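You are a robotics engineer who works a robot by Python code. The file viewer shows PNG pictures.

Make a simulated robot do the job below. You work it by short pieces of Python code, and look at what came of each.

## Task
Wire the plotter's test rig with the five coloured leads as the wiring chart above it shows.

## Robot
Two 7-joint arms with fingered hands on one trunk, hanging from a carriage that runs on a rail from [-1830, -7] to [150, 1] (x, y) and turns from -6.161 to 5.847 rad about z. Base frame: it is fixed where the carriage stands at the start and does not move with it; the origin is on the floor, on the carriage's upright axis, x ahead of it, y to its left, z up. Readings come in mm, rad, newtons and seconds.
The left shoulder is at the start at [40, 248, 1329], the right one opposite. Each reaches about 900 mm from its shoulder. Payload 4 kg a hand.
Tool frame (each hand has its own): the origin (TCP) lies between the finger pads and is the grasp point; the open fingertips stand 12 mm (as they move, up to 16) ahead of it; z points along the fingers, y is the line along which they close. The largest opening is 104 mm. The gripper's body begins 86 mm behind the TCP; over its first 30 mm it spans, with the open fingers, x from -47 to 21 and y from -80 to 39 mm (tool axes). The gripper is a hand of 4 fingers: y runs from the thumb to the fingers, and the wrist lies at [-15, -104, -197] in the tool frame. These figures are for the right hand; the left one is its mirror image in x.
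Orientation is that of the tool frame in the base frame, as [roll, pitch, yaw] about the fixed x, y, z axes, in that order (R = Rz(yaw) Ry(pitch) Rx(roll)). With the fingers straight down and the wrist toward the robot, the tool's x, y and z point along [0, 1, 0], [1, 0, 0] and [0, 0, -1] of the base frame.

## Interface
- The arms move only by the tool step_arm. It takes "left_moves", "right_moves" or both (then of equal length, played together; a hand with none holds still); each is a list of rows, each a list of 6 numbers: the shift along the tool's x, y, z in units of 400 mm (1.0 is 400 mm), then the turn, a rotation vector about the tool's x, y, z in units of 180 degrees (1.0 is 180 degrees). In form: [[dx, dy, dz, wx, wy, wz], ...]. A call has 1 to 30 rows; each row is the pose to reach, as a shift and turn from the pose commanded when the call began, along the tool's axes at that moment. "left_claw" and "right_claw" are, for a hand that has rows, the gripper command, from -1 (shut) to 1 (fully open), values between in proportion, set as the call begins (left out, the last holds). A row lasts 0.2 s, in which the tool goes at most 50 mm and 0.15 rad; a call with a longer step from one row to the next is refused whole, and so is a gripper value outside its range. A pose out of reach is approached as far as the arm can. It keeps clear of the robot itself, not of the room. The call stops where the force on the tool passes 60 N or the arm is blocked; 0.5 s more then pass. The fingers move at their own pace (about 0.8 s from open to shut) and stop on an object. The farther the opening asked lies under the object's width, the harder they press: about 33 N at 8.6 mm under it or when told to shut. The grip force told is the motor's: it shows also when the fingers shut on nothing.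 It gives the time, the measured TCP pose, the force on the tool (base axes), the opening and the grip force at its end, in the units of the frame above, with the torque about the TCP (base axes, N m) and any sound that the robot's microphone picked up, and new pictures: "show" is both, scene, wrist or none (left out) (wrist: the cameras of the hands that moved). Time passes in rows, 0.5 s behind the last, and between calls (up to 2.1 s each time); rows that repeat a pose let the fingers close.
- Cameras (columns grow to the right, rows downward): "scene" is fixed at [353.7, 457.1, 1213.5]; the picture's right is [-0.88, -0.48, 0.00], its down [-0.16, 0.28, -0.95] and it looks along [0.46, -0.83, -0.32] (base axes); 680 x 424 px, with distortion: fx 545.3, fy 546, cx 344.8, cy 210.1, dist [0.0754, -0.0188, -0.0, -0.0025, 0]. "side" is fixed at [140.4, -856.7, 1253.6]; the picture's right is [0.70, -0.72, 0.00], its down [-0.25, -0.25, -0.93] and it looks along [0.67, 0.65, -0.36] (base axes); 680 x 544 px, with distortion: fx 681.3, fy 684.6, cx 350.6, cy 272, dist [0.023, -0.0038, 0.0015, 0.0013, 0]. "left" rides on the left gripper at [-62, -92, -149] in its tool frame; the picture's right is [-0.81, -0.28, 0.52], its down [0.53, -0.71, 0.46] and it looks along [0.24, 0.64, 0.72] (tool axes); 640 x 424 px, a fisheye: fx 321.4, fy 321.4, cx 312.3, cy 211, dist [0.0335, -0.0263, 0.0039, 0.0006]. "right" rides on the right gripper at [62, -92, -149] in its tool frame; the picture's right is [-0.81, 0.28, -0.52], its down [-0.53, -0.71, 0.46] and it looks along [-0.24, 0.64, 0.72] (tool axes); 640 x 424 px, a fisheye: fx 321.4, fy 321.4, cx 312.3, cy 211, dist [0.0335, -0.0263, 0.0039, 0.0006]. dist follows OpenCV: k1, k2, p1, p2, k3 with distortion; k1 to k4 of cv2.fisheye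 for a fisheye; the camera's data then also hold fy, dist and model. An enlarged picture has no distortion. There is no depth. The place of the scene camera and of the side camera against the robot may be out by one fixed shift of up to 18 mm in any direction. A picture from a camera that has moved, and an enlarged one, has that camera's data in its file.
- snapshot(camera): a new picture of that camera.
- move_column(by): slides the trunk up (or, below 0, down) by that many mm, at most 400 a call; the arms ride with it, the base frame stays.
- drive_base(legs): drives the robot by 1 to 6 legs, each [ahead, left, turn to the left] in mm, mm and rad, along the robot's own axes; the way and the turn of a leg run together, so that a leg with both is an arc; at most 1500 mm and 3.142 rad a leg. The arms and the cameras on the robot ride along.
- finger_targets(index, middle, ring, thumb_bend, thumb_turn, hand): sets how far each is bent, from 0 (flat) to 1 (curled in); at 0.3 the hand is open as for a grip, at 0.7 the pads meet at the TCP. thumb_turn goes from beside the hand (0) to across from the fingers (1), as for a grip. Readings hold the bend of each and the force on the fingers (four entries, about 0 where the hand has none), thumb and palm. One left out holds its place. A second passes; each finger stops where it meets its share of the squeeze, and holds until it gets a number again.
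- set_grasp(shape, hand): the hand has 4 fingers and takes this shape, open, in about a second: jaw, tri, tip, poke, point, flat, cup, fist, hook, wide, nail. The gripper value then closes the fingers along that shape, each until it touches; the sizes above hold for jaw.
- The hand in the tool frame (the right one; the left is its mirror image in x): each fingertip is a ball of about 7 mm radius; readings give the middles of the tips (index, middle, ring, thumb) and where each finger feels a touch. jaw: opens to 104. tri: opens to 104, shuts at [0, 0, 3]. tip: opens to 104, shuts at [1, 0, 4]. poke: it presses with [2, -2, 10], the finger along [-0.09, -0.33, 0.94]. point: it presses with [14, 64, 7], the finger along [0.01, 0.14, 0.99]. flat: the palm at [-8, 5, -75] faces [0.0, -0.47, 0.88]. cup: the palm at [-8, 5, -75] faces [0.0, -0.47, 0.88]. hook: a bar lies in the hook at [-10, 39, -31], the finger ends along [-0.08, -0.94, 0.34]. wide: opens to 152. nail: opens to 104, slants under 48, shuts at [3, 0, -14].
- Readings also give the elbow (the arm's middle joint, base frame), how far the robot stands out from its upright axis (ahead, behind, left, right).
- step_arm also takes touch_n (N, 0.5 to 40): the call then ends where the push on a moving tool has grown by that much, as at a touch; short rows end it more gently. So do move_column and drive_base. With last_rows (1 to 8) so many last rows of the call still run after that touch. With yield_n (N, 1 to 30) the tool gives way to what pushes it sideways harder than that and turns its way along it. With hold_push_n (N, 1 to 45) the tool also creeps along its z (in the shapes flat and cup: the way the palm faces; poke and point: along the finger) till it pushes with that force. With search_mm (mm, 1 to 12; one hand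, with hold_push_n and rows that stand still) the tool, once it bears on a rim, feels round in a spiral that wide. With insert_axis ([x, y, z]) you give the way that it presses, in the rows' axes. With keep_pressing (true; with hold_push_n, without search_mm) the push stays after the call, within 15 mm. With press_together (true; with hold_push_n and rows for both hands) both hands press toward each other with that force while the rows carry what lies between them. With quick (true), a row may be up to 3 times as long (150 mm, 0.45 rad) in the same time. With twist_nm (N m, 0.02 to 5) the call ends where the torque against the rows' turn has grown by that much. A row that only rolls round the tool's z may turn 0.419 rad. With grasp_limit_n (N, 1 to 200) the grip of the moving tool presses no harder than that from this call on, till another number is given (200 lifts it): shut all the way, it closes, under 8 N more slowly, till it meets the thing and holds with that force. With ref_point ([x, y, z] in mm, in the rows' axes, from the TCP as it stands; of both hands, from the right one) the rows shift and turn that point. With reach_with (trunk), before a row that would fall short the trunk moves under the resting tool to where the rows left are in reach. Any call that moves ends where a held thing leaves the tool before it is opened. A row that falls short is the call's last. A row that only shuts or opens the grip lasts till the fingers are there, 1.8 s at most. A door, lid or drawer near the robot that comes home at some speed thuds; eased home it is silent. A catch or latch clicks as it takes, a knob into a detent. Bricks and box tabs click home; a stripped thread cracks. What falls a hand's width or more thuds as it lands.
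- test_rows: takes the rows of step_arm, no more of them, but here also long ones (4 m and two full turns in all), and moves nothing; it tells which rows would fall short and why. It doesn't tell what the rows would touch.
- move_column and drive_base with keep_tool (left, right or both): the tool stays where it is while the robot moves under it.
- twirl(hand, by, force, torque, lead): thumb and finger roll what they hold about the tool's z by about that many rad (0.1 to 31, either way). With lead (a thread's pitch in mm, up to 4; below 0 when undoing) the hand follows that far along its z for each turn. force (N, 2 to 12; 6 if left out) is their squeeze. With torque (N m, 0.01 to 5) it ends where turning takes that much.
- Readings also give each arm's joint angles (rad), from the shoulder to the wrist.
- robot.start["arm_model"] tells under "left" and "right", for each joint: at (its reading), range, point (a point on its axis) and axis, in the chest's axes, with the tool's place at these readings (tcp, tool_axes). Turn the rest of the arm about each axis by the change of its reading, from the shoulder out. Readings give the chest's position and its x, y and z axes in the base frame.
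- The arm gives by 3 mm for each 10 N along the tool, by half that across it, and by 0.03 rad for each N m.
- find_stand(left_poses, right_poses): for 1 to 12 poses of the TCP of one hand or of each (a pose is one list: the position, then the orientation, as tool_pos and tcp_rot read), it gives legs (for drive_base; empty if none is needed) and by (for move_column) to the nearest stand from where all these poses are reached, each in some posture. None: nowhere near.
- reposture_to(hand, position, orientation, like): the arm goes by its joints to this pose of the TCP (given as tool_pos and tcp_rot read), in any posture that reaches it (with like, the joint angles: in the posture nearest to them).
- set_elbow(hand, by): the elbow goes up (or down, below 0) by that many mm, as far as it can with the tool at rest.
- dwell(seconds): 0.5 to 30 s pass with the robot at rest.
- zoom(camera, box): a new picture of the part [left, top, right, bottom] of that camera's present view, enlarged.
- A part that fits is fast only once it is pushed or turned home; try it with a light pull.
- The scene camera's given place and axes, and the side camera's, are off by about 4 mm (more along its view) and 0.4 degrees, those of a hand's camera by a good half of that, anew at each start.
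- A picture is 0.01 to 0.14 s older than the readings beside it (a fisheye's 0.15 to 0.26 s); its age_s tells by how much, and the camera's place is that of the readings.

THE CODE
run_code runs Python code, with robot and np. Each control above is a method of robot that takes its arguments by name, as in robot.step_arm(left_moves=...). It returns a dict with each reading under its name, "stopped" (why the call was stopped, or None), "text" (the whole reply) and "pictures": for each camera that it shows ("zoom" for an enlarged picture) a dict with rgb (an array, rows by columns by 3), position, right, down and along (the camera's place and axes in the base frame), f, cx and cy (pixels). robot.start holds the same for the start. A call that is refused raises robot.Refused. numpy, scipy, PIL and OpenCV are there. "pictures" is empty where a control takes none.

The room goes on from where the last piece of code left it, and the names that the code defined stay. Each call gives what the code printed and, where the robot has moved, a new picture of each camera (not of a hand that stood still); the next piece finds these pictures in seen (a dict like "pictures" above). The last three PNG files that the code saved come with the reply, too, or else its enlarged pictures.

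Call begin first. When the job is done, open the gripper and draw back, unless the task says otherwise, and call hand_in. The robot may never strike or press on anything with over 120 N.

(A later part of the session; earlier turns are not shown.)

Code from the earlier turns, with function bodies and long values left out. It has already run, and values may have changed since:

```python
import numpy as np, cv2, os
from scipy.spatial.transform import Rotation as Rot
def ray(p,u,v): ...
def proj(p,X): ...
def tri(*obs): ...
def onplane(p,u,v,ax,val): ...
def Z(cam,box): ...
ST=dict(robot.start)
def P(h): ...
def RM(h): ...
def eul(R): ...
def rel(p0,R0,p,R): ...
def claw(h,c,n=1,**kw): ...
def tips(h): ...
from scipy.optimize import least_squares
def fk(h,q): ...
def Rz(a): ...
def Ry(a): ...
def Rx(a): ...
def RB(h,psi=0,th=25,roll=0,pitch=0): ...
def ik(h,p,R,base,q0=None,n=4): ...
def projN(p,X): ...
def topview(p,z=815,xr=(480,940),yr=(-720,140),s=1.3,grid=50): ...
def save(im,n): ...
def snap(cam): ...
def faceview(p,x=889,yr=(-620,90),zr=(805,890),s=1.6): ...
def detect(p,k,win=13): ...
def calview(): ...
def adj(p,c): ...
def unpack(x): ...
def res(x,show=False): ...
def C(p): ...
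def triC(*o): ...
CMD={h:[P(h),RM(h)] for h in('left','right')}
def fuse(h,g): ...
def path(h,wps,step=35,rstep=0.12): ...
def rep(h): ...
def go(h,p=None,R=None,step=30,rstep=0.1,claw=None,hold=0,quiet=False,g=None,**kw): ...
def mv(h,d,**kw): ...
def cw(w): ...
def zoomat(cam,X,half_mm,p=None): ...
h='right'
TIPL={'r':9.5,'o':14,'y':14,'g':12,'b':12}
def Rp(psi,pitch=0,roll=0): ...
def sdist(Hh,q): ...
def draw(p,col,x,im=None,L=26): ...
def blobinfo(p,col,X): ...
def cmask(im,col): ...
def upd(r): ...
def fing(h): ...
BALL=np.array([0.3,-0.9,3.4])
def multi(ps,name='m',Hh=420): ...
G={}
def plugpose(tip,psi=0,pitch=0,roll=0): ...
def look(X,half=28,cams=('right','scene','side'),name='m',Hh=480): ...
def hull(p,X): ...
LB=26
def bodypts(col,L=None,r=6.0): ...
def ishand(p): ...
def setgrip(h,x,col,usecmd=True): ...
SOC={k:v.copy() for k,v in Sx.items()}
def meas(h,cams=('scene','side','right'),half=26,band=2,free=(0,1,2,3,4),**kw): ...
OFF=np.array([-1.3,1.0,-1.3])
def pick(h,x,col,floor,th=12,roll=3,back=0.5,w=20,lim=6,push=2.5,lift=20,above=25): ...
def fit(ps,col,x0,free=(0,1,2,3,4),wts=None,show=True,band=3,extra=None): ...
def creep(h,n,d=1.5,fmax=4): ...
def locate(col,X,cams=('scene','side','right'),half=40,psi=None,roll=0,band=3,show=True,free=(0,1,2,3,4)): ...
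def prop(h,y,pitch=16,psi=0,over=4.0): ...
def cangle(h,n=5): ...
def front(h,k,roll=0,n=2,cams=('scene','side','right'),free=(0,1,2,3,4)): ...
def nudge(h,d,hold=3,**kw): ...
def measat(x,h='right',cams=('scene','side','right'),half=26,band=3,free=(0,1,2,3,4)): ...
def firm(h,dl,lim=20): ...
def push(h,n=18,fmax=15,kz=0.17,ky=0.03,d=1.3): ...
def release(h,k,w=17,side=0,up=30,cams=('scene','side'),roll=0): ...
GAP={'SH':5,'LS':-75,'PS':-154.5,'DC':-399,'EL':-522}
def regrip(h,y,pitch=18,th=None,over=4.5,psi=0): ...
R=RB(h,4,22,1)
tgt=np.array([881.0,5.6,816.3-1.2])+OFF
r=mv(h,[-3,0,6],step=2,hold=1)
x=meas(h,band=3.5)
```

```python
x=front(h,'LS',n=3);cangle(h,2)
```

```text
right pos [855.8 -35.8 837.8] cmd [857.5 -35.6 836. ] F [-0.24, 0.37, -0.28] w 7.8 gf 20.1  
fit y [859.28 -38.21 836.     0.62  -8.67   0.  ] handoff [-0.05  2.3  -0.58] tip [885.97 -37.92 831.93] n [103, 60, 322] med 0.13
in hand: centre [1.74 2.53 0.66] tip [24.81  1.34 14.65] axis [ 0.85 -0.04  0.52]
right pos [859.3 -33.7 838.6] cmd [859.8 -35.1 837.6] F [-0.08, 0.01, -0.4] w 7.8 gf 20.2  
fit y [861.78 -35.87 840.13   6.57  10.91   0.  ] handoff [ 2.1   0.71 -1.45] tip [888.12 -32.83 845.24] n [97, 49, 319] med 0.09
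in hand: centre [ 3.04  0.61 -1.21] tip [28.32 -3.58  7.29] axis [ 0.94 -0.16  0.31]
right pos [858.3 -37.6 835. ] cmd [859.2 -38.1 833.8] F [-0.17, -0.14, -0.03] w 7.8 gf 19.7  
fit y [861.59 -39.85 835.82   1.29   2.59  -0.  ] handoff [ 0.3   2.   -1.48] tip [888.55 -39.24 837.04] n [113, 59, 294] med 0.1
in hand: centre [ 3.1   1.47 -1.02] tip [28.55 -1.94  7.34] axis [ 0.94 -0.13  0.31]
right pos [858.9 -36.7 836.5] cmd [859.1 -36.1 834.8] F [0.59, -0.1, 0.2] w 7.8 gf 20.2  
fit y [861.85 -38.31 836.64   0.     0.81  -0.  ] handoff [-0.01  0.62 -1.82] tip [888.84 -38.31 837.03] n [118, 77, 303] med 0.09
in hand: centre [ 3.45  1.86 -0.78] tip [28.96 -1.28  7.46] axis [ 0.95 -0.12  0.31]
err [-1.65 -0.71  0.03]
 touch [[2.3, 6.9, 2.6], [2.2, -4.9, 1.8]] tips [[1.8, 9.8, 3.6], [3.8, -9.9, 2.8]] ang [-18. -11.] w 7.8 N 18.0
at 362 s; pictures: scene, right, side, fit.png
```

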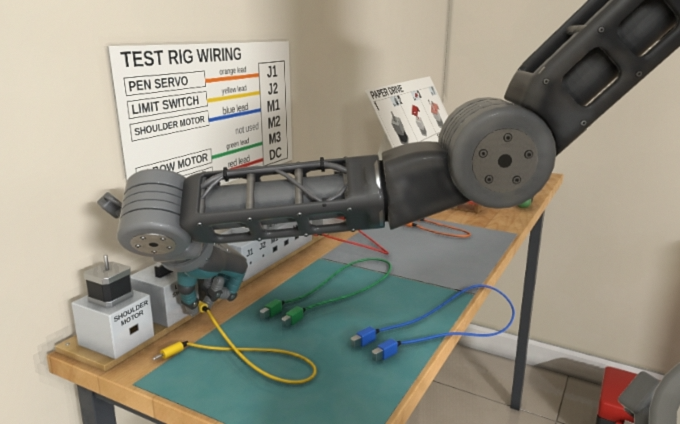

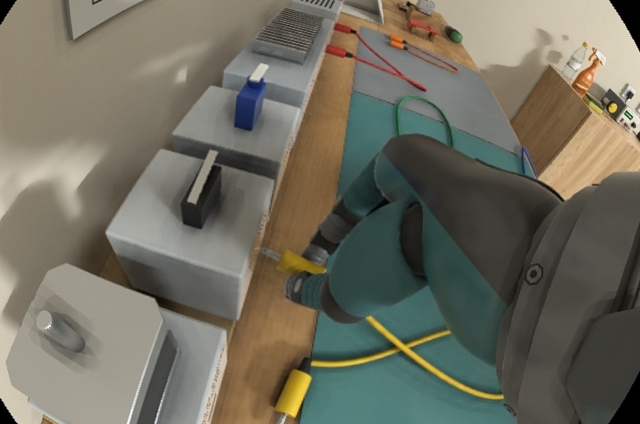

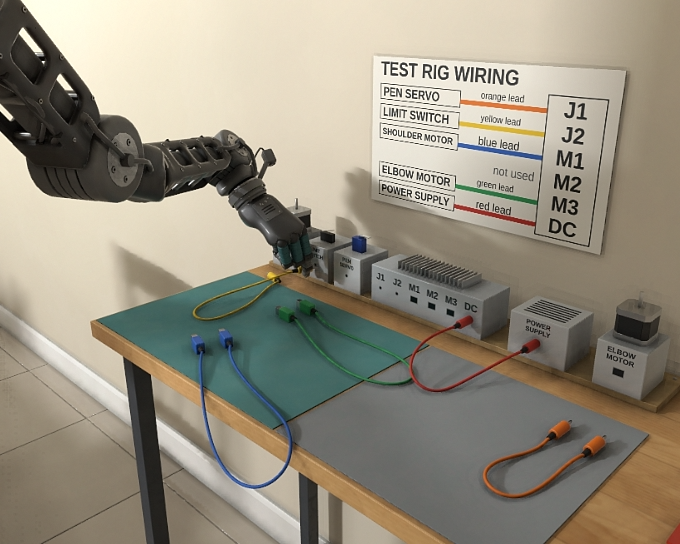

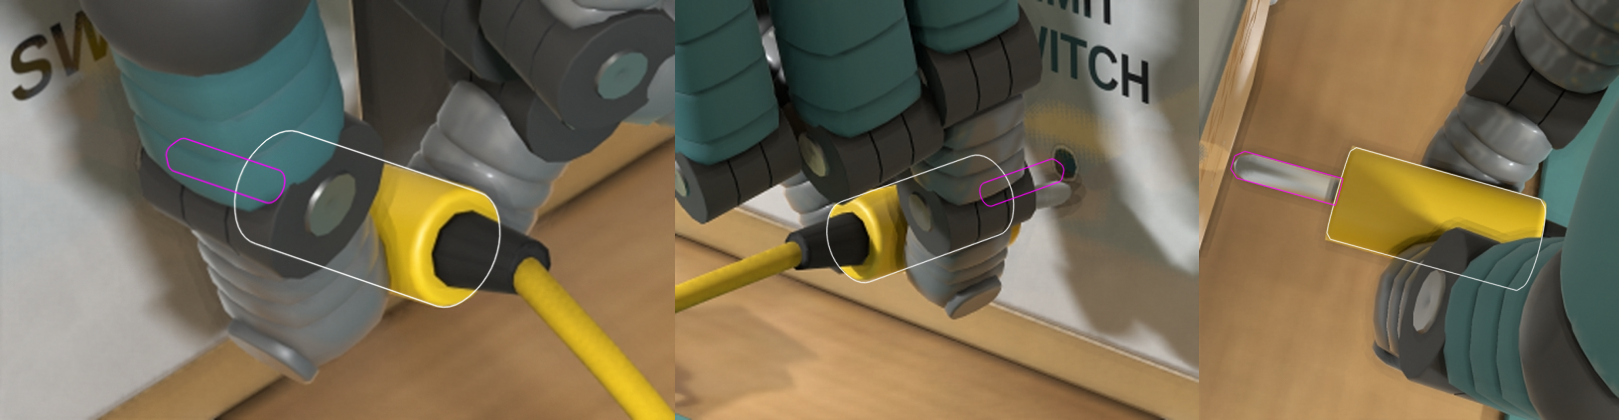

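```python
def uncomp(ps,u,v,Hh=420):
    o=0
    for i,p in enumerate(ps):
        H,W=p['rgb'].shape[:2];w=int(W*Hh/H)
        if u<o+w:return i,((u-o+.5)*W/w-.5,(v+.5)*H/Hh-.5)
        o+=w
def refit(x,clicks,ps=None,band=2,free=(0,1,2,3,4),Hh=420,wt=.12):
    ps=ps or G['ps'];col=G['col'];cl=[(k,)+uncomp(ps,u,v,Hh) for k,u,v in clicks];qs=[C(p) for p in ps]
    S={'tip':LB/2+TIPL[col]-(1.75 if col in'oy' else 0),'back':-LB/2-10}
    def extra(xx):
        r=[]
        for k,i,uv in cl:
            pl=np.array([S[k],0,0]) if isinstance(k,str) else np.array(k,float)
            X=xx[:3]+Rp(*xx[3:6])@pl+(xx[6:] if ishand(ps[i]) else 0)
            r+=list((np.array(projN(qs[i],X))-uv)*((X-qs[i]['position'])@qs[i]['along'])/qs[i]['f'])
        G['cr']=np.array(r);return np.tile(np.array(r)*wt,60)
    f0=lambda y:np.r_[extra(np.r_[y,x[5],OFF]),.02*(y-x[:5])]
    y=least_squares(f0,x[:5]).x
    x=fit(ps,col,np.r_[y,x[5]],band=band,extra=extra,free=free);print('click res',G['cr']);return x
x=refit(x,[('tip',1058,191),('tip',1243,166),('back',535,268),('back',797,252)])
print(SOC['LS'])
```

```text
fit y [861.84 -38.68 836.03  -2.64  -3.57  -0.  ] handoff [-0.02  1.46 -0.47] tip [888.76 -39.92 834.35] n [118, 73, 301] med 0.09
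click res [-0.08 -0.03  0.49 -0.02 -0.34  0.03 -0.24  0.07]
[890.49 -37.59 837.  ]
at 362 s; pictures: fit.png
```

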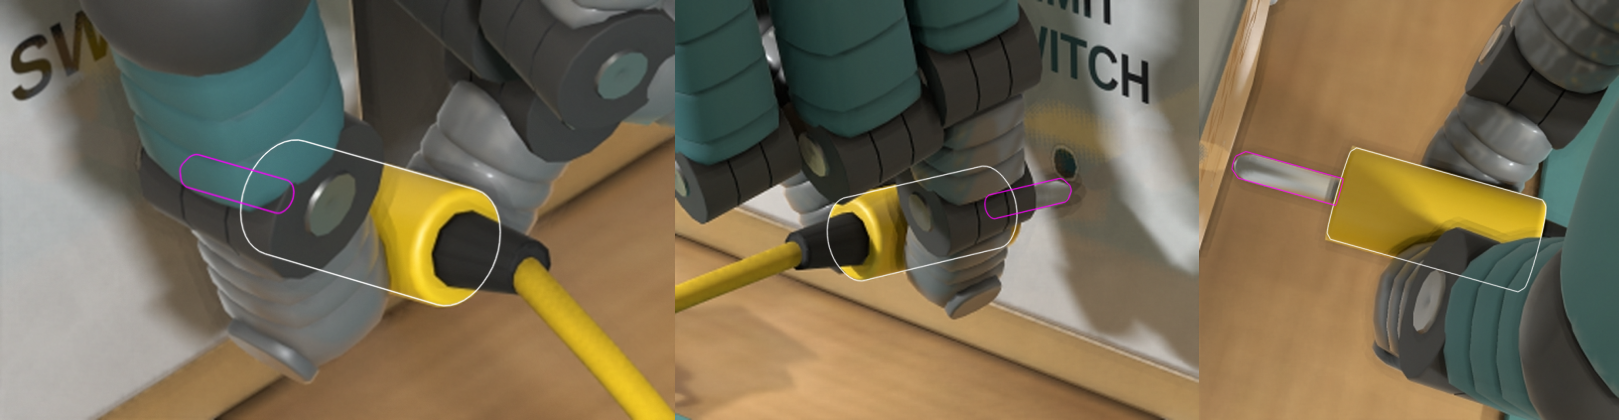

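```python
setgrip(h,x,'y')
go(h,*plugpose(SOC['LS']+[-1.8,0,0],-0.8,0,x[5]),step=1,rstep=.03,hold=2,touch_n=2)
def shoot(h,cams=('scene','side','right'),half=26):
    p,Rh=CMD[h];c=p+Rh@G['c'];R=Rh@G['R'];e=Rot.from_matrix(R).as_euler('ZYX',degrees=True)
    ps=[zoomat(cm,c+R[:,0]*4,half*(1 if cm in('left','right') else 1.4)) for cm in cams];G['ps']=ps
    x=np.r_[c,e[0],-e[1],e[2]];multi(ps,'fit');return x
x=shoot(h);print(x)
```

```text
in hand: centre [ 3.28  2.23 -0.19] tip [28.2   0.32 10.04] axis [ 0.92 -0.07  0.38]
right pos [858.  -36.1 836.3] cmd [858.9 -34.7 835.6] F [-0.05, -0.02, -0.38] w 7.8 gf 19.2  
[861.69 -37.22 837.    -0.8   -0.     0.  ]
at 363 s; pictures: scene, right, side, fit.png
```

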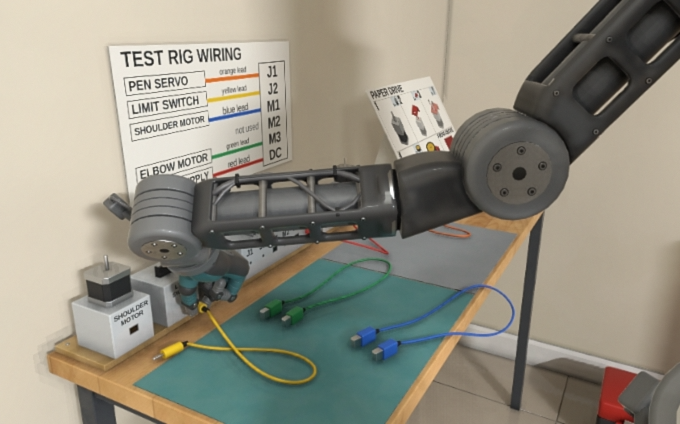

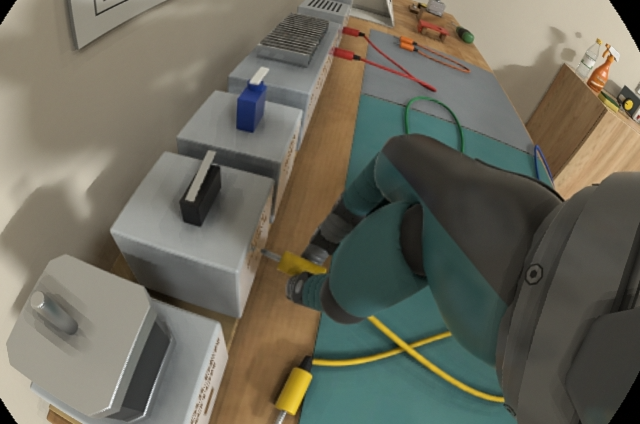

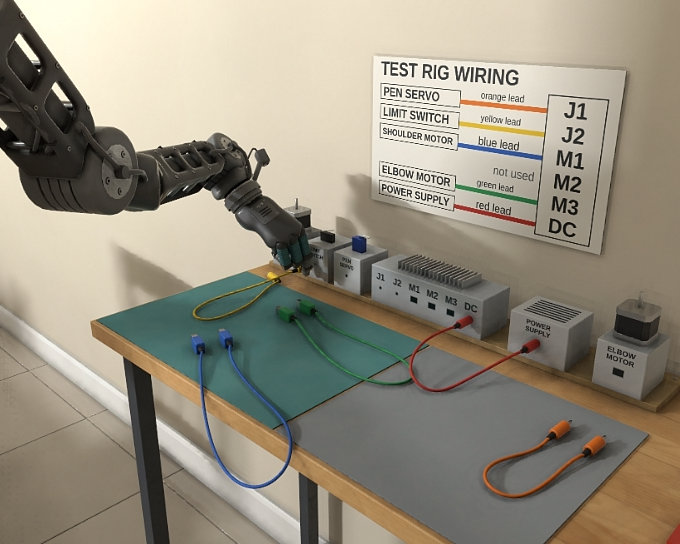

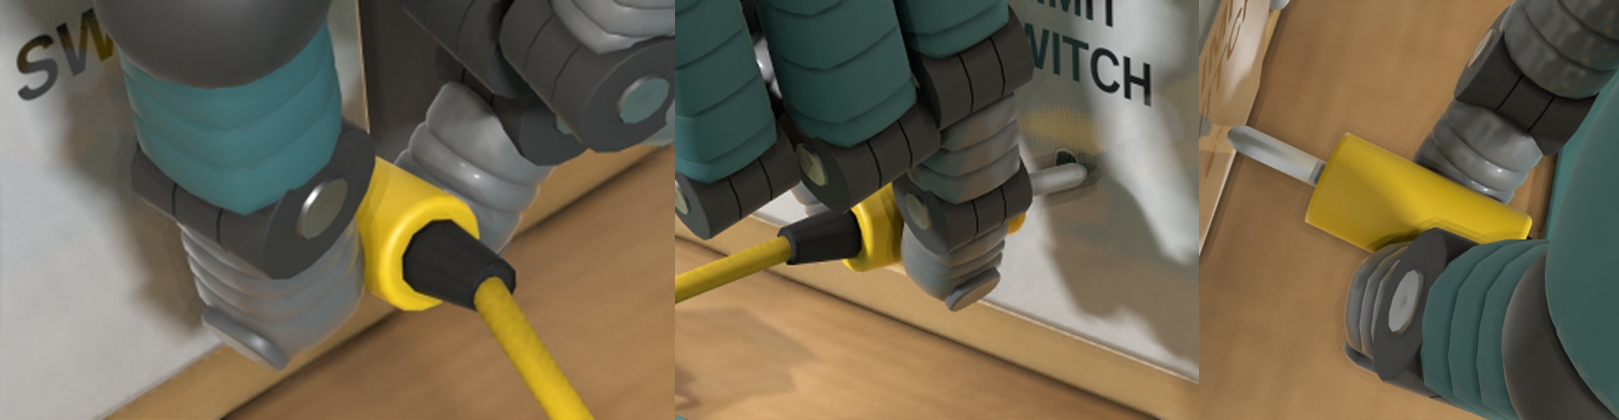

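```python
x=refit(x,[('tip',1076,176),('tip',1239,138),('back',496,286),('back',786,246)]);cangle(h,3)
```

```text
fit y [863.23 -37.31 837.25 -10.49   0.3    0.  ] handoff [0.96 2.5  0.83] tip [889.78 -42.23 837.39] n [114, 27, 287] med 0.06
click res [-0.25 -0.    0.05 -0.19 -0.18  0.02 -0.1   0.01]
 touch [[1.1, 6.5, 3.1], [1.2, -5.5, 1.8]] tips [[1.4, 9.7, 3.1], [-2.0, -9.2, 2.3]] ang [ 1. -8.] w 8.0 N 19.4
at 365 s; pictures: scene, side, fit.png
```

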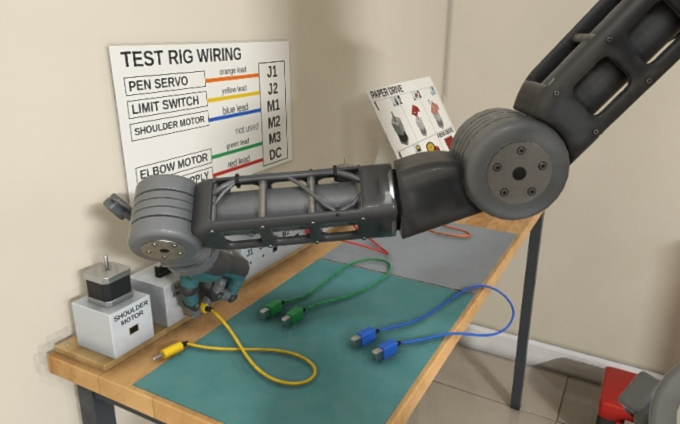

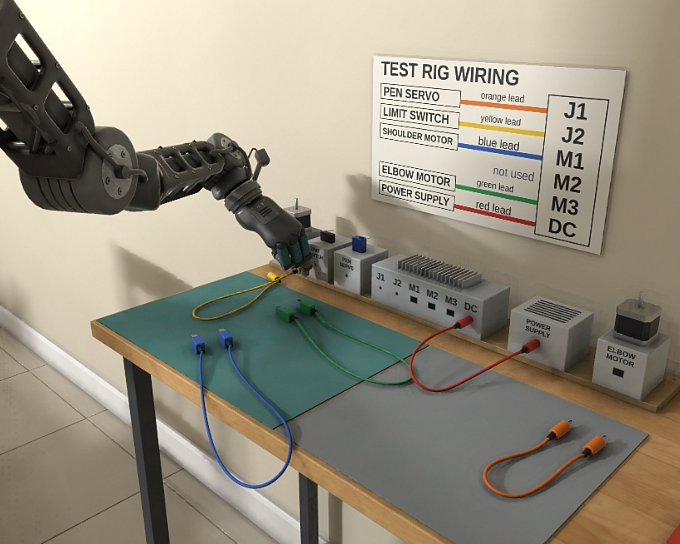

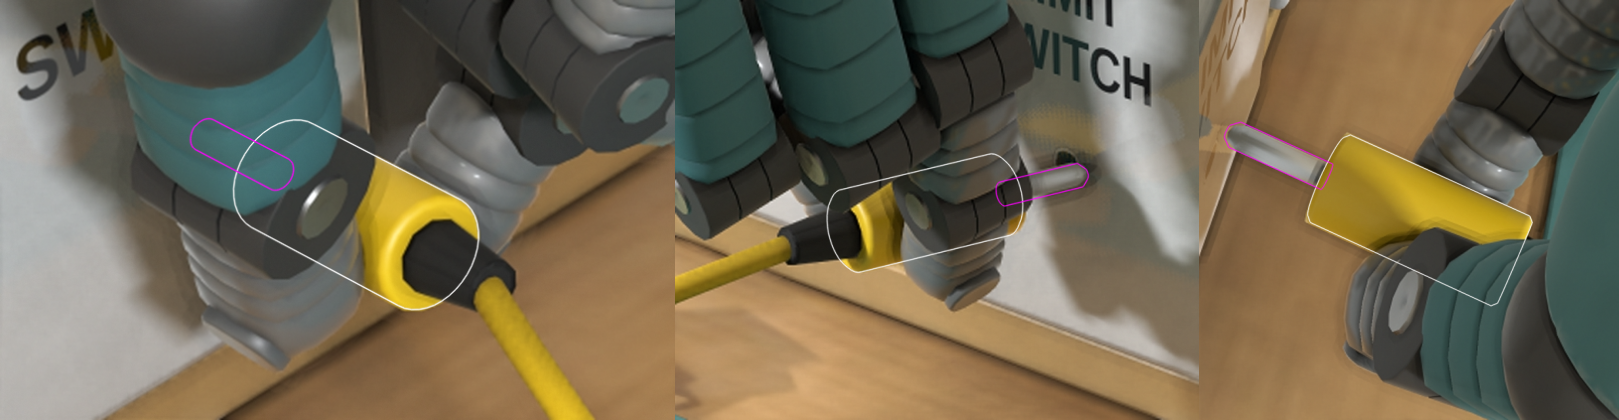

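```python
setgrip(h,x,'y');mv(h,[-4,0,0],quiet=True)
def yawnow(h,col):
    p=zoomat(h,CMD[h][0]+CMD[h][1]@(G['c']+G['R'][:,0]*4),26);m=cmask(p['rgb'],col)
    n,lab,st,ce=cv2.connectedComponentsWithStats(m);i=1+np.argmax(st[1:,4]);ys,xs=np.nonzero(lab==i)
    return xs.min(),ys.min(),ys.max(),ce[i].round(1)
for i in range(8):
    upd(robot.dwell(seconds=.7));print(ST['time_s'],tips(h)[[0,3]].tolist(),ST['right_finger forces'][0],yawnow(h,'y'))
go(h,claw=-1,hold=4,grasp_limit_n=12,quiet=True)
for i in range(6):
    upd(robot.dwell(seconds=.7));print(ST['time_s'],tips(h)[[0,3]].tolist(),ST['right_finger forces'][0],yawnow(h,'y'))
x=shoot(h)
```

```text
in hand: centre [4.8  2.2  0.17] tip [29.71  4.85 10.25] axis [0.92 0.1  0.37]
366.5 [[1.5, 9.4, 3.1], [0.1, -10.2, 3.1]] 18.0 (np.int64(196), np.int64(259), np.int64(418), array([344.1, 344.3]))
367.4 [[1.6, 8.7, 3.1], [0.1, -10.2, 3.1]] 17.9 (np.int64(198), np.int64(258), np.int64(417), array([346.4, 343.6]))
368.1 [[1.6, 8.7, 3.1], [0.1, -10.2, 3.1]] 17.9 (np.int64(198), np.int64(259), np.int64(417), array([346.5, 343.4]))
368.8 [[1.4, 10.1, 2.7], [2.4, -11.0, 2.9]] 18.2 (np.int64(190), np.int64(217), np.int64(390), array([333.9, 318.5]))
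370.4 [[1.4, 10.1, 2.7], [0.7, -10.1, 2.2]] 19.0 (np.int64(201), np.int64(235), np.int64(402), array([350.5, 328.9]))
371.1 [[1.4, 10.1, 2.7], [0.7, -10.1, 2.2]] 19.0 (np.int64(201), np.int64(233), np.int64(402), array([350.4, 329.1]))
371.8 [[1.2, 10.1, 2.9], [-0.8, -10.8, 3.2]] 17.8 (np.int64(209), np.int64(281), np.int64(439), array([358. , 358.3]))
372.9 [[1.0, 9.6, 3.1], [0.8, -11.9, 4.1]] 7.8 (np.int64(193), np.int64(236), np.int64(405), array([343. , 333.5]))
375.2 [[1.4, 10.0, 4.2], [-0.6, -12.4, 3.0]] 7.1 (np.int64(196), np.int64(240), np.int64(410), array([349.3, 337.9]))
375.9 [[1.4, 10.0, 4.2], [1.1, -10.2, 3.5]] 8.8 (np.int64(196), np.int64(242), np.int64(409), array([348.9, 337.2]))
376.9 [[1.4, 10.0, 4.2], [1.9, -12.8, 3.4]] 9.0 (np.int64(195), np.int64(244), np.int64(410), array([347.5, 338.1]))
377.6 [[1.4, 10.0, 4.2], [1.9, -12.8, 3.4]] 9.0 (np.int64(195), np.int64(243), np.int64(411), array([348., 338.]))
378.3 [[1.4, 10.0, 4.2], [1.9, -12.8, 3.4]] 9.0 (np.int64(195), np.int64(243), np.int64(411), array([347.4, 338.4]))
379.0 [[1.4, 10.0, 4.2], [1.9, -12.8, 3.4]] 9.1 (np.int64(195), np.int64(243), np.int64(411), array([347.6, 338.2]))
at 379 s; pictures: scene, right, side, fit.png
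```

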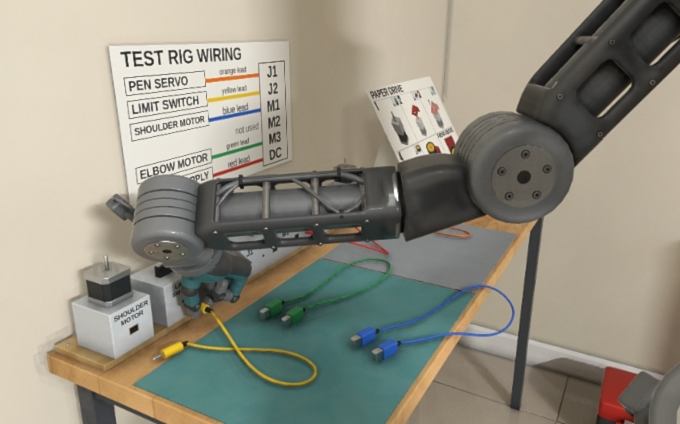

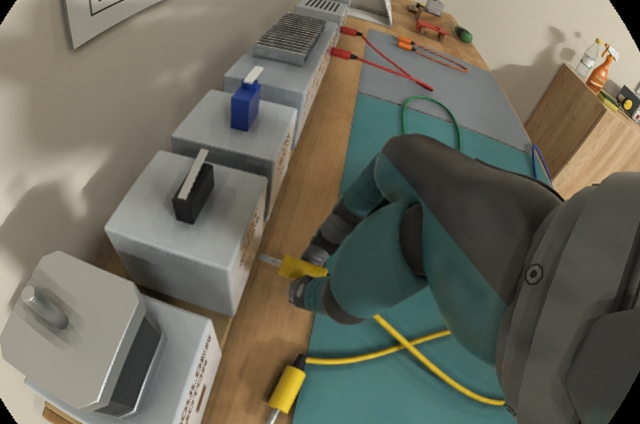

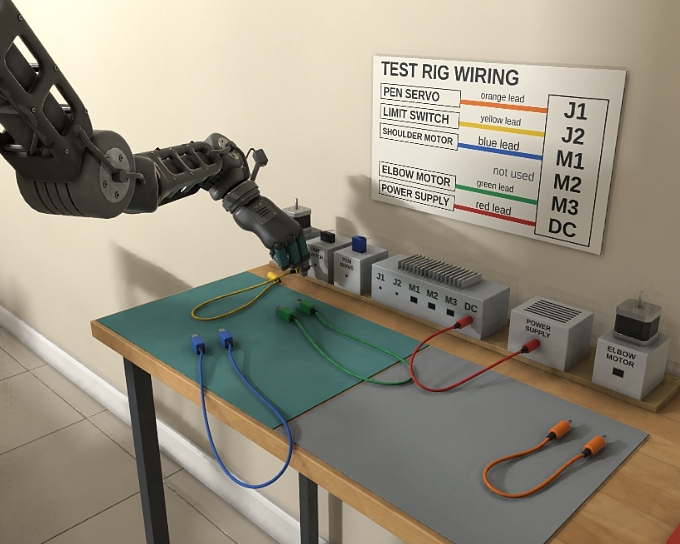

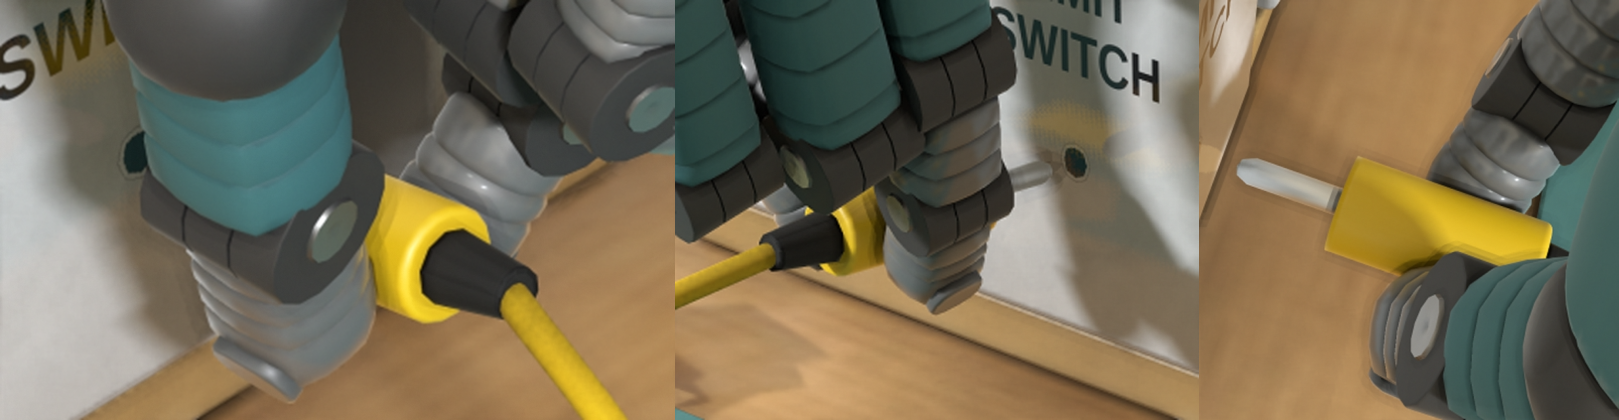

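```python
x=refit(x,[('tip',1041,174),('tip',1250,170),('back',521,289),('back',770,252)]);setgrip(h,x,'y')
go(h,*plugpose(SOC['LS']+[-1.6,0,0],0,0,x[5]),step=1,rstep=.03,hold=2,touch_n=2)
x=shoot(h);print(x)
```

```text
fit y [858.09 -36.   837.34  -4.85  -0.1   -0.  ] handoff [0.62 1.6  0.22] tip [884.99 -38.29 837.3 ] n [112, 47, 314] med 0.09
click res [-0.1   0.13  0.12 -0.09 -0.36  0.35 -0.17  0.06]
in hand: centre [ 3.68  0.99 -0.4 ] tip [28.64  0.99  9.9 ] axis [0.92 0.   0.38]
right pos [857.5 -36.2 836.4] cmd [858.6 -36.6 835.2] F [0.03, 0.0, -0.09] w 8.3 gf 9.0  
[861.89 -37.59 837.    -0.    -0.    -0.  ]
at 381 s; pictures: scene, right, side, fit.png
```

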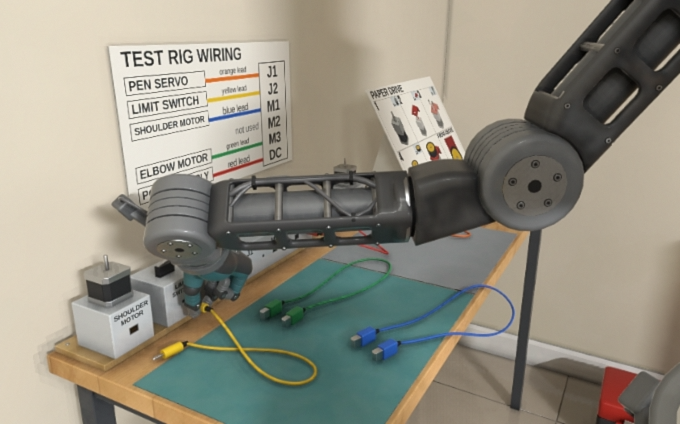

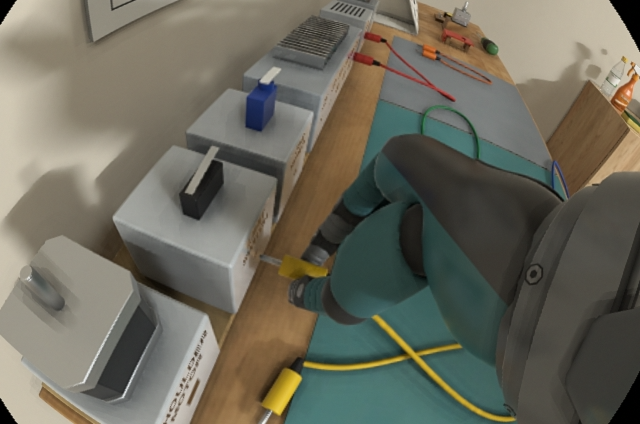

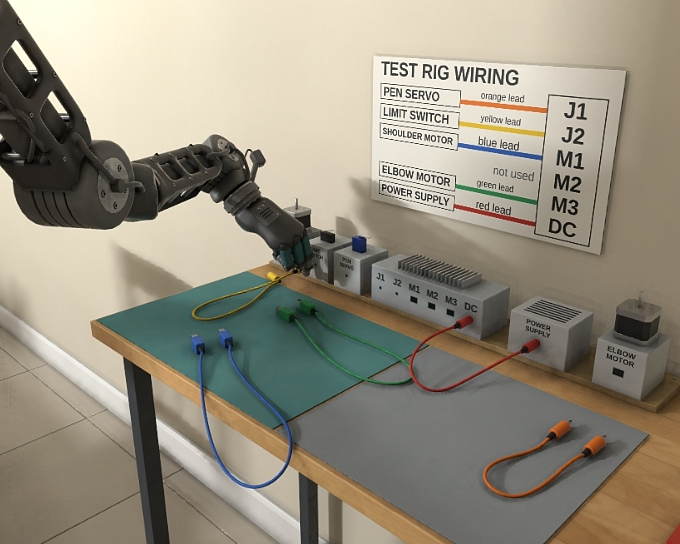

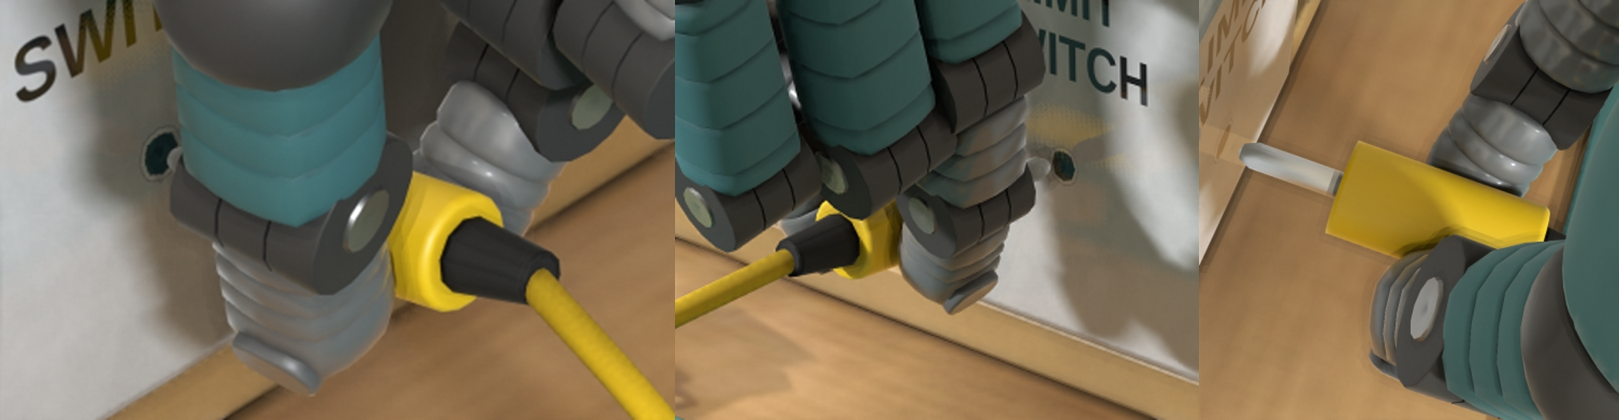

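```python
x=refit(x,[('tip',1039,170),('tip',1252,155),('tip',186,165),('back',543,278),('back',786,259)]);setgrip(h,x,'y')
def tiperr(x,k):return x[:3]+Rp(*x[3:])[:,0]*(LB/2+TIPL[G['col']])-SOC[k]
e=tiperr(x,'LS');print(e)
if np.hypot(e[1],e[2])<1.5:
    nudge(h,[0,-e[1],-e[2]],hold=1);G['zc']=0
    print(push(h,7,3,d=1.1));x=shoot(h)
```

```text
fit y [860.92 -37.13 837.26   0.1    0.31  -0.  ] handoff [0.92 0.7  0.06] tip [887.92 -37.08 837.41] n [106, 45, 302] med 0.09
click res [-0.1   0.13  0.05 -0.15  0.06 -0.39 -0.14 -0.07  0.06 -0.13]
in hand: centre [ 2.89  0.52 -1.01] tip [27.9   0.48  9.15] axis [ 0.93 -0.    0.38]
[-2.57  0.51  0.41]
  [858.6 -37.1 834.8] [859.8 -38.2 835.8] [-0.1  0.4  0.6] 8.3 9.0  
  [859.7 -37.1 834.8] [858.9 -35.8 836.7] [-0.02  0.04 -0.33] 8.3 8.9  
  [860.8 -37.1 834.8] [860.  -38.  835.5] [-0.3  -0.4   0.16] 8.3 9.0  
  [861.9 -37.1 834.9] [860.3 -35.9 836. ] [ 0.03  0.21 -0.26] 8.6 9.4  
  [863.  -37.1 834.9] [862.6 -36.8 835.1] [-0.12  0.02 -0.24] 8.6 9.4  
  [864.1 -37.1 834.9] [863.3 -38.2 836. ] [-0.79 -0.51 -0.5 ] 8.7 9.4  
  [865.2 -37.1 835. ] [864.  -36.3 835.6] [-1.48 -0.18 -0.27] 8.7 9.5  
  [866.3 -37.1 835.1] [865.6 -37.3 835.5] [-2.89 -0.56 -0.23] 8.5 10.6  
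n
at 388 s; pictures: scene, right, side, fit.png
```

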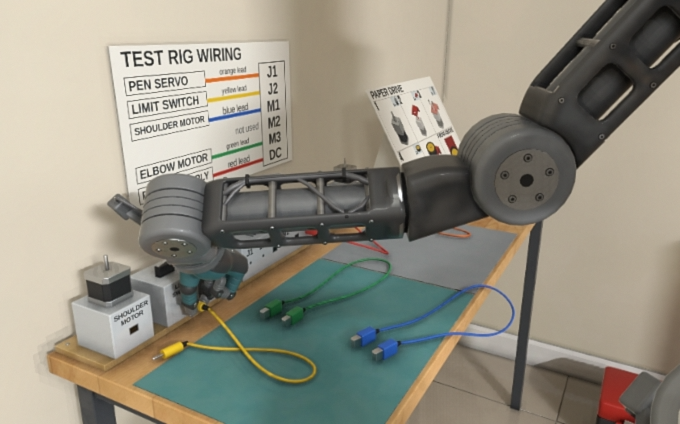

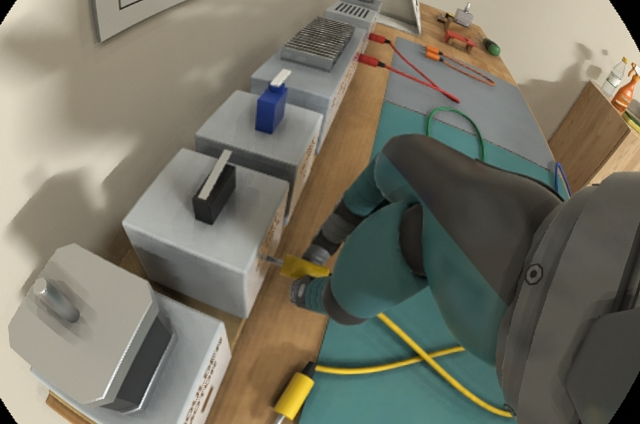

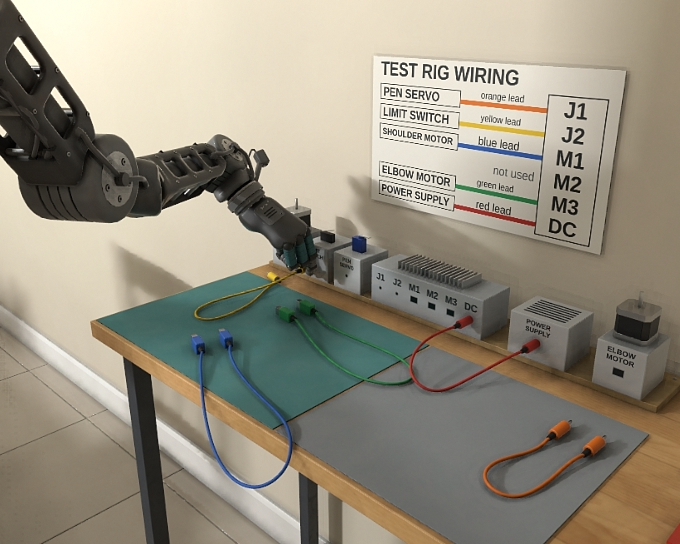

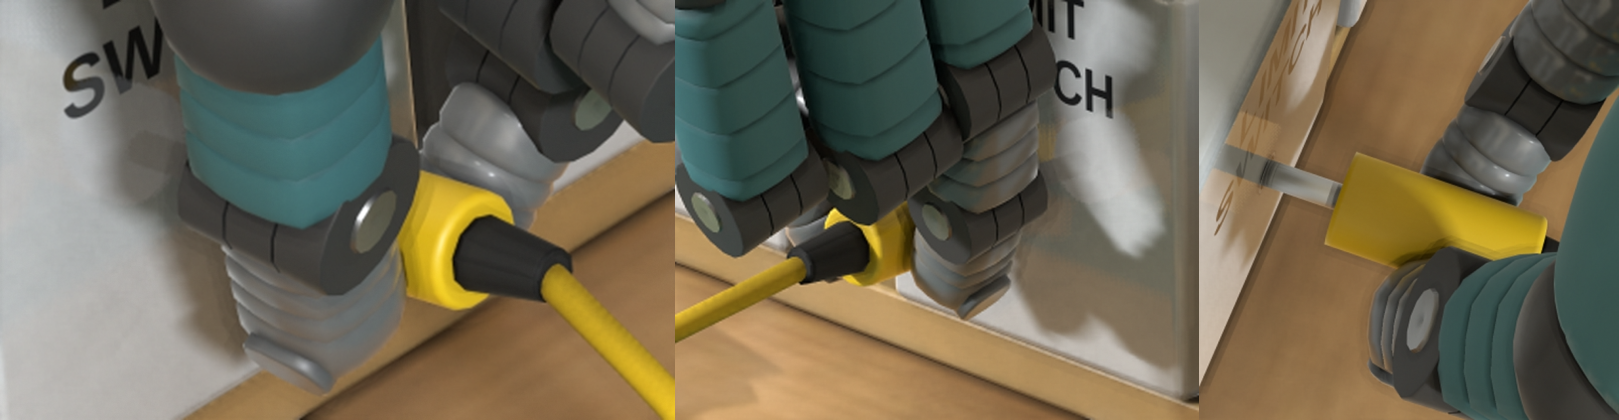

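```python
go(h,claw=-1,hold=3,grasp_limit_n=20,quiet=True)
res_=push(h,20,15);print(res_);fing(h)
if res_=='snap': release(h,'LS')
else: x=shoot(h)
```

```text
[867.6 -37.1 835.1] [865.9 -37.  834.2] [-3.44 -0.61 -0.76] 8.3 17.3  
  [868.9 -37.  835.4] [867.  -36.  835.4] [-3.4  -0.08 -0.73] 8.3 16.9  
  [870.2 -37.  835.4] [867.5 -36.  835.3] [-3.5   0.07 -0.75] 8.3 16.9  
  [871.5 -37.  835.4] [869.  -37.3 835.6] [-4.39 -0.22 -0.91] 8.3 17.0  
  [872.8 -37.  835.6] [868.3 -37.8 835.3] [-5.73 -0.36 -0.5 ] 8.3 17.1  
  [874.1 -36.9 835.8] [869.9 -36.6 835. ] [-6.85 -0.2  -0.47] 8.3 17.2  
  [875.4 -36.9 836. ] [870.2 -36.4 834.6] [-7.98 -0.69 -0.93] 8.1 17.5  
  [876.7 -36.9 836.2] [870.  -36.5 835.4] [-9.84 -0.23 -0.65] 8.1 17.3  
  [878.  -36.8 836.5] [871.4 -36.6 836.4] [-10.92   0.2   -0.8 ] 8.1 17.5  
  [879.3 -36.8 836.7] [871.9 -36.6 836. ] [-12.75  -0.02   0.48] 7.6 17.1  
  [880.6 -36.7 837. ] [874.9 -37.1 834.7] [-9.92  0.01 -1.1 ] 7.6 17.3  heard: snap
snap
 tips [[2.0, 10.3, 3.0], [0.9, -9.9, 2.6]] touch [[2.1, 5.6, 2.4], None, None, [2.1, -5.0, 2.0]] [17.3, 0.0, 0.0, 0.0, 18.0, 0.0] [0.68, 1.0, 1.0, 0.68, 1.0]
  [877.6 -36.7 836.1] [873.9 -36.8 835.8] [-4.52  0.27 -1.44] 7.6 16.9  
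  [874.9 -36.7 835.2] [873.4 -35.3 835.3] [-2.1   0.51 -2.09] 7.6 17.1  
  [873.3 -36.5 834.6] [872.3 -35.9 835.2] [ 0.78  1.   -1.17] 7.6 16.1  
  [872.3 -36.2 834.2] [872.3 -35.8 835.1] [ 1.92  1.39 -1.23] 7.7 16.5  
  [873.2 -36.2 834.2] [875.7 -36.5 836. ] [ 2.   0.1 -0.5] 8.3 7.5  
 tips [[1.7, 16.4, 4.5], [-0.2, -17.2, 3.2]] touch None [0.0, 0.1, 0.0, 0.0, 0.1, 0.1] [0.63, 0.93, 0.95, 0.63, 1.0]
right pos [822.4 -37.7 896.2] cmd [822.1 -36.5 895.2] F [-0.5, 0.1, -1.3] w 19.8 gf 0.0  
fit y [877.71 -37.09 837.47  -1.06  -0.53   0.  ] handoff [-1.3  1.  -1.3] tip [904.71 -37.59 837.22] n [306, 187] med 0.12
gap to face -0.22277045667885886
at 411 s; pictures: scene, right, side, fit.png
```

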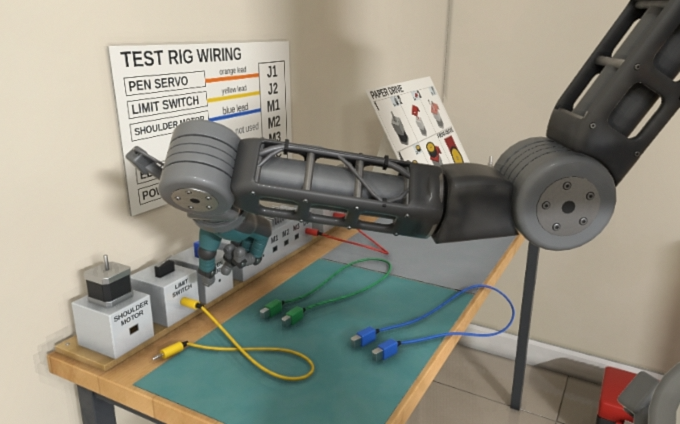

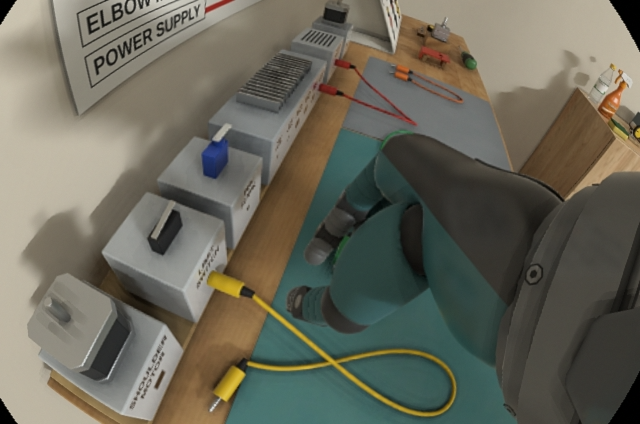

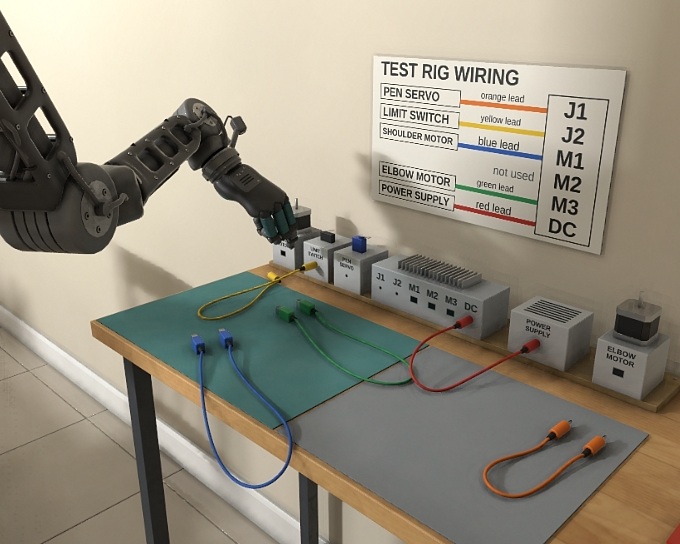

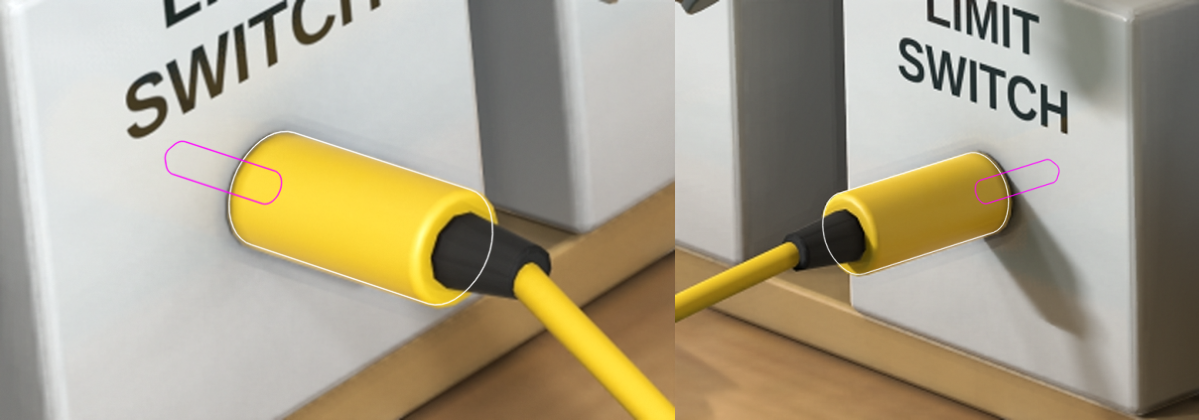

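```python
go(h,[770,-140,900],RB(h,80,12),claw=cw(22),hold=2)
xg2=locate('g',[751,-116,811.5],psi=100,roll=90,half=30,show=False)
xg1=locate('g',[793,-121,811.5],psi=92,roll=90,half=30,free=(0,1,2,3,4,5))
```

```text
right pos [ 769.8 -138.8  902.1] cmd [ 770.  -139.7  900.5] F [0.3, -0.06, 0.02] w 25.0 gf 0.1  
[[756.1, -119.3, 811.5], [756.7, -114.0, 811.5], [756.6, -116.5, 811.5]]
fit g [ 756.69 -116.46  810.86   85.47   -0.7    90.  ] handoff [ 1.37 -0.4  -4.47] tip [758.67 -91.54 810.55] n [205, 219, 379] med 0.09
[[796.1, -122.0, 811.5], [796.8, -116.8, 811.5], [796.2, -119.5, 811.5]]
fit g [ 796.37 -119.01  811.08   85.19   -0.73   87.64] handoff [ 1.29 -0.75 -2.89] tip [798.46 -94.1  810.76] n [197, 200, 360] med 0.06
at 414 s; pictures: scene, right, side, fit.png
```

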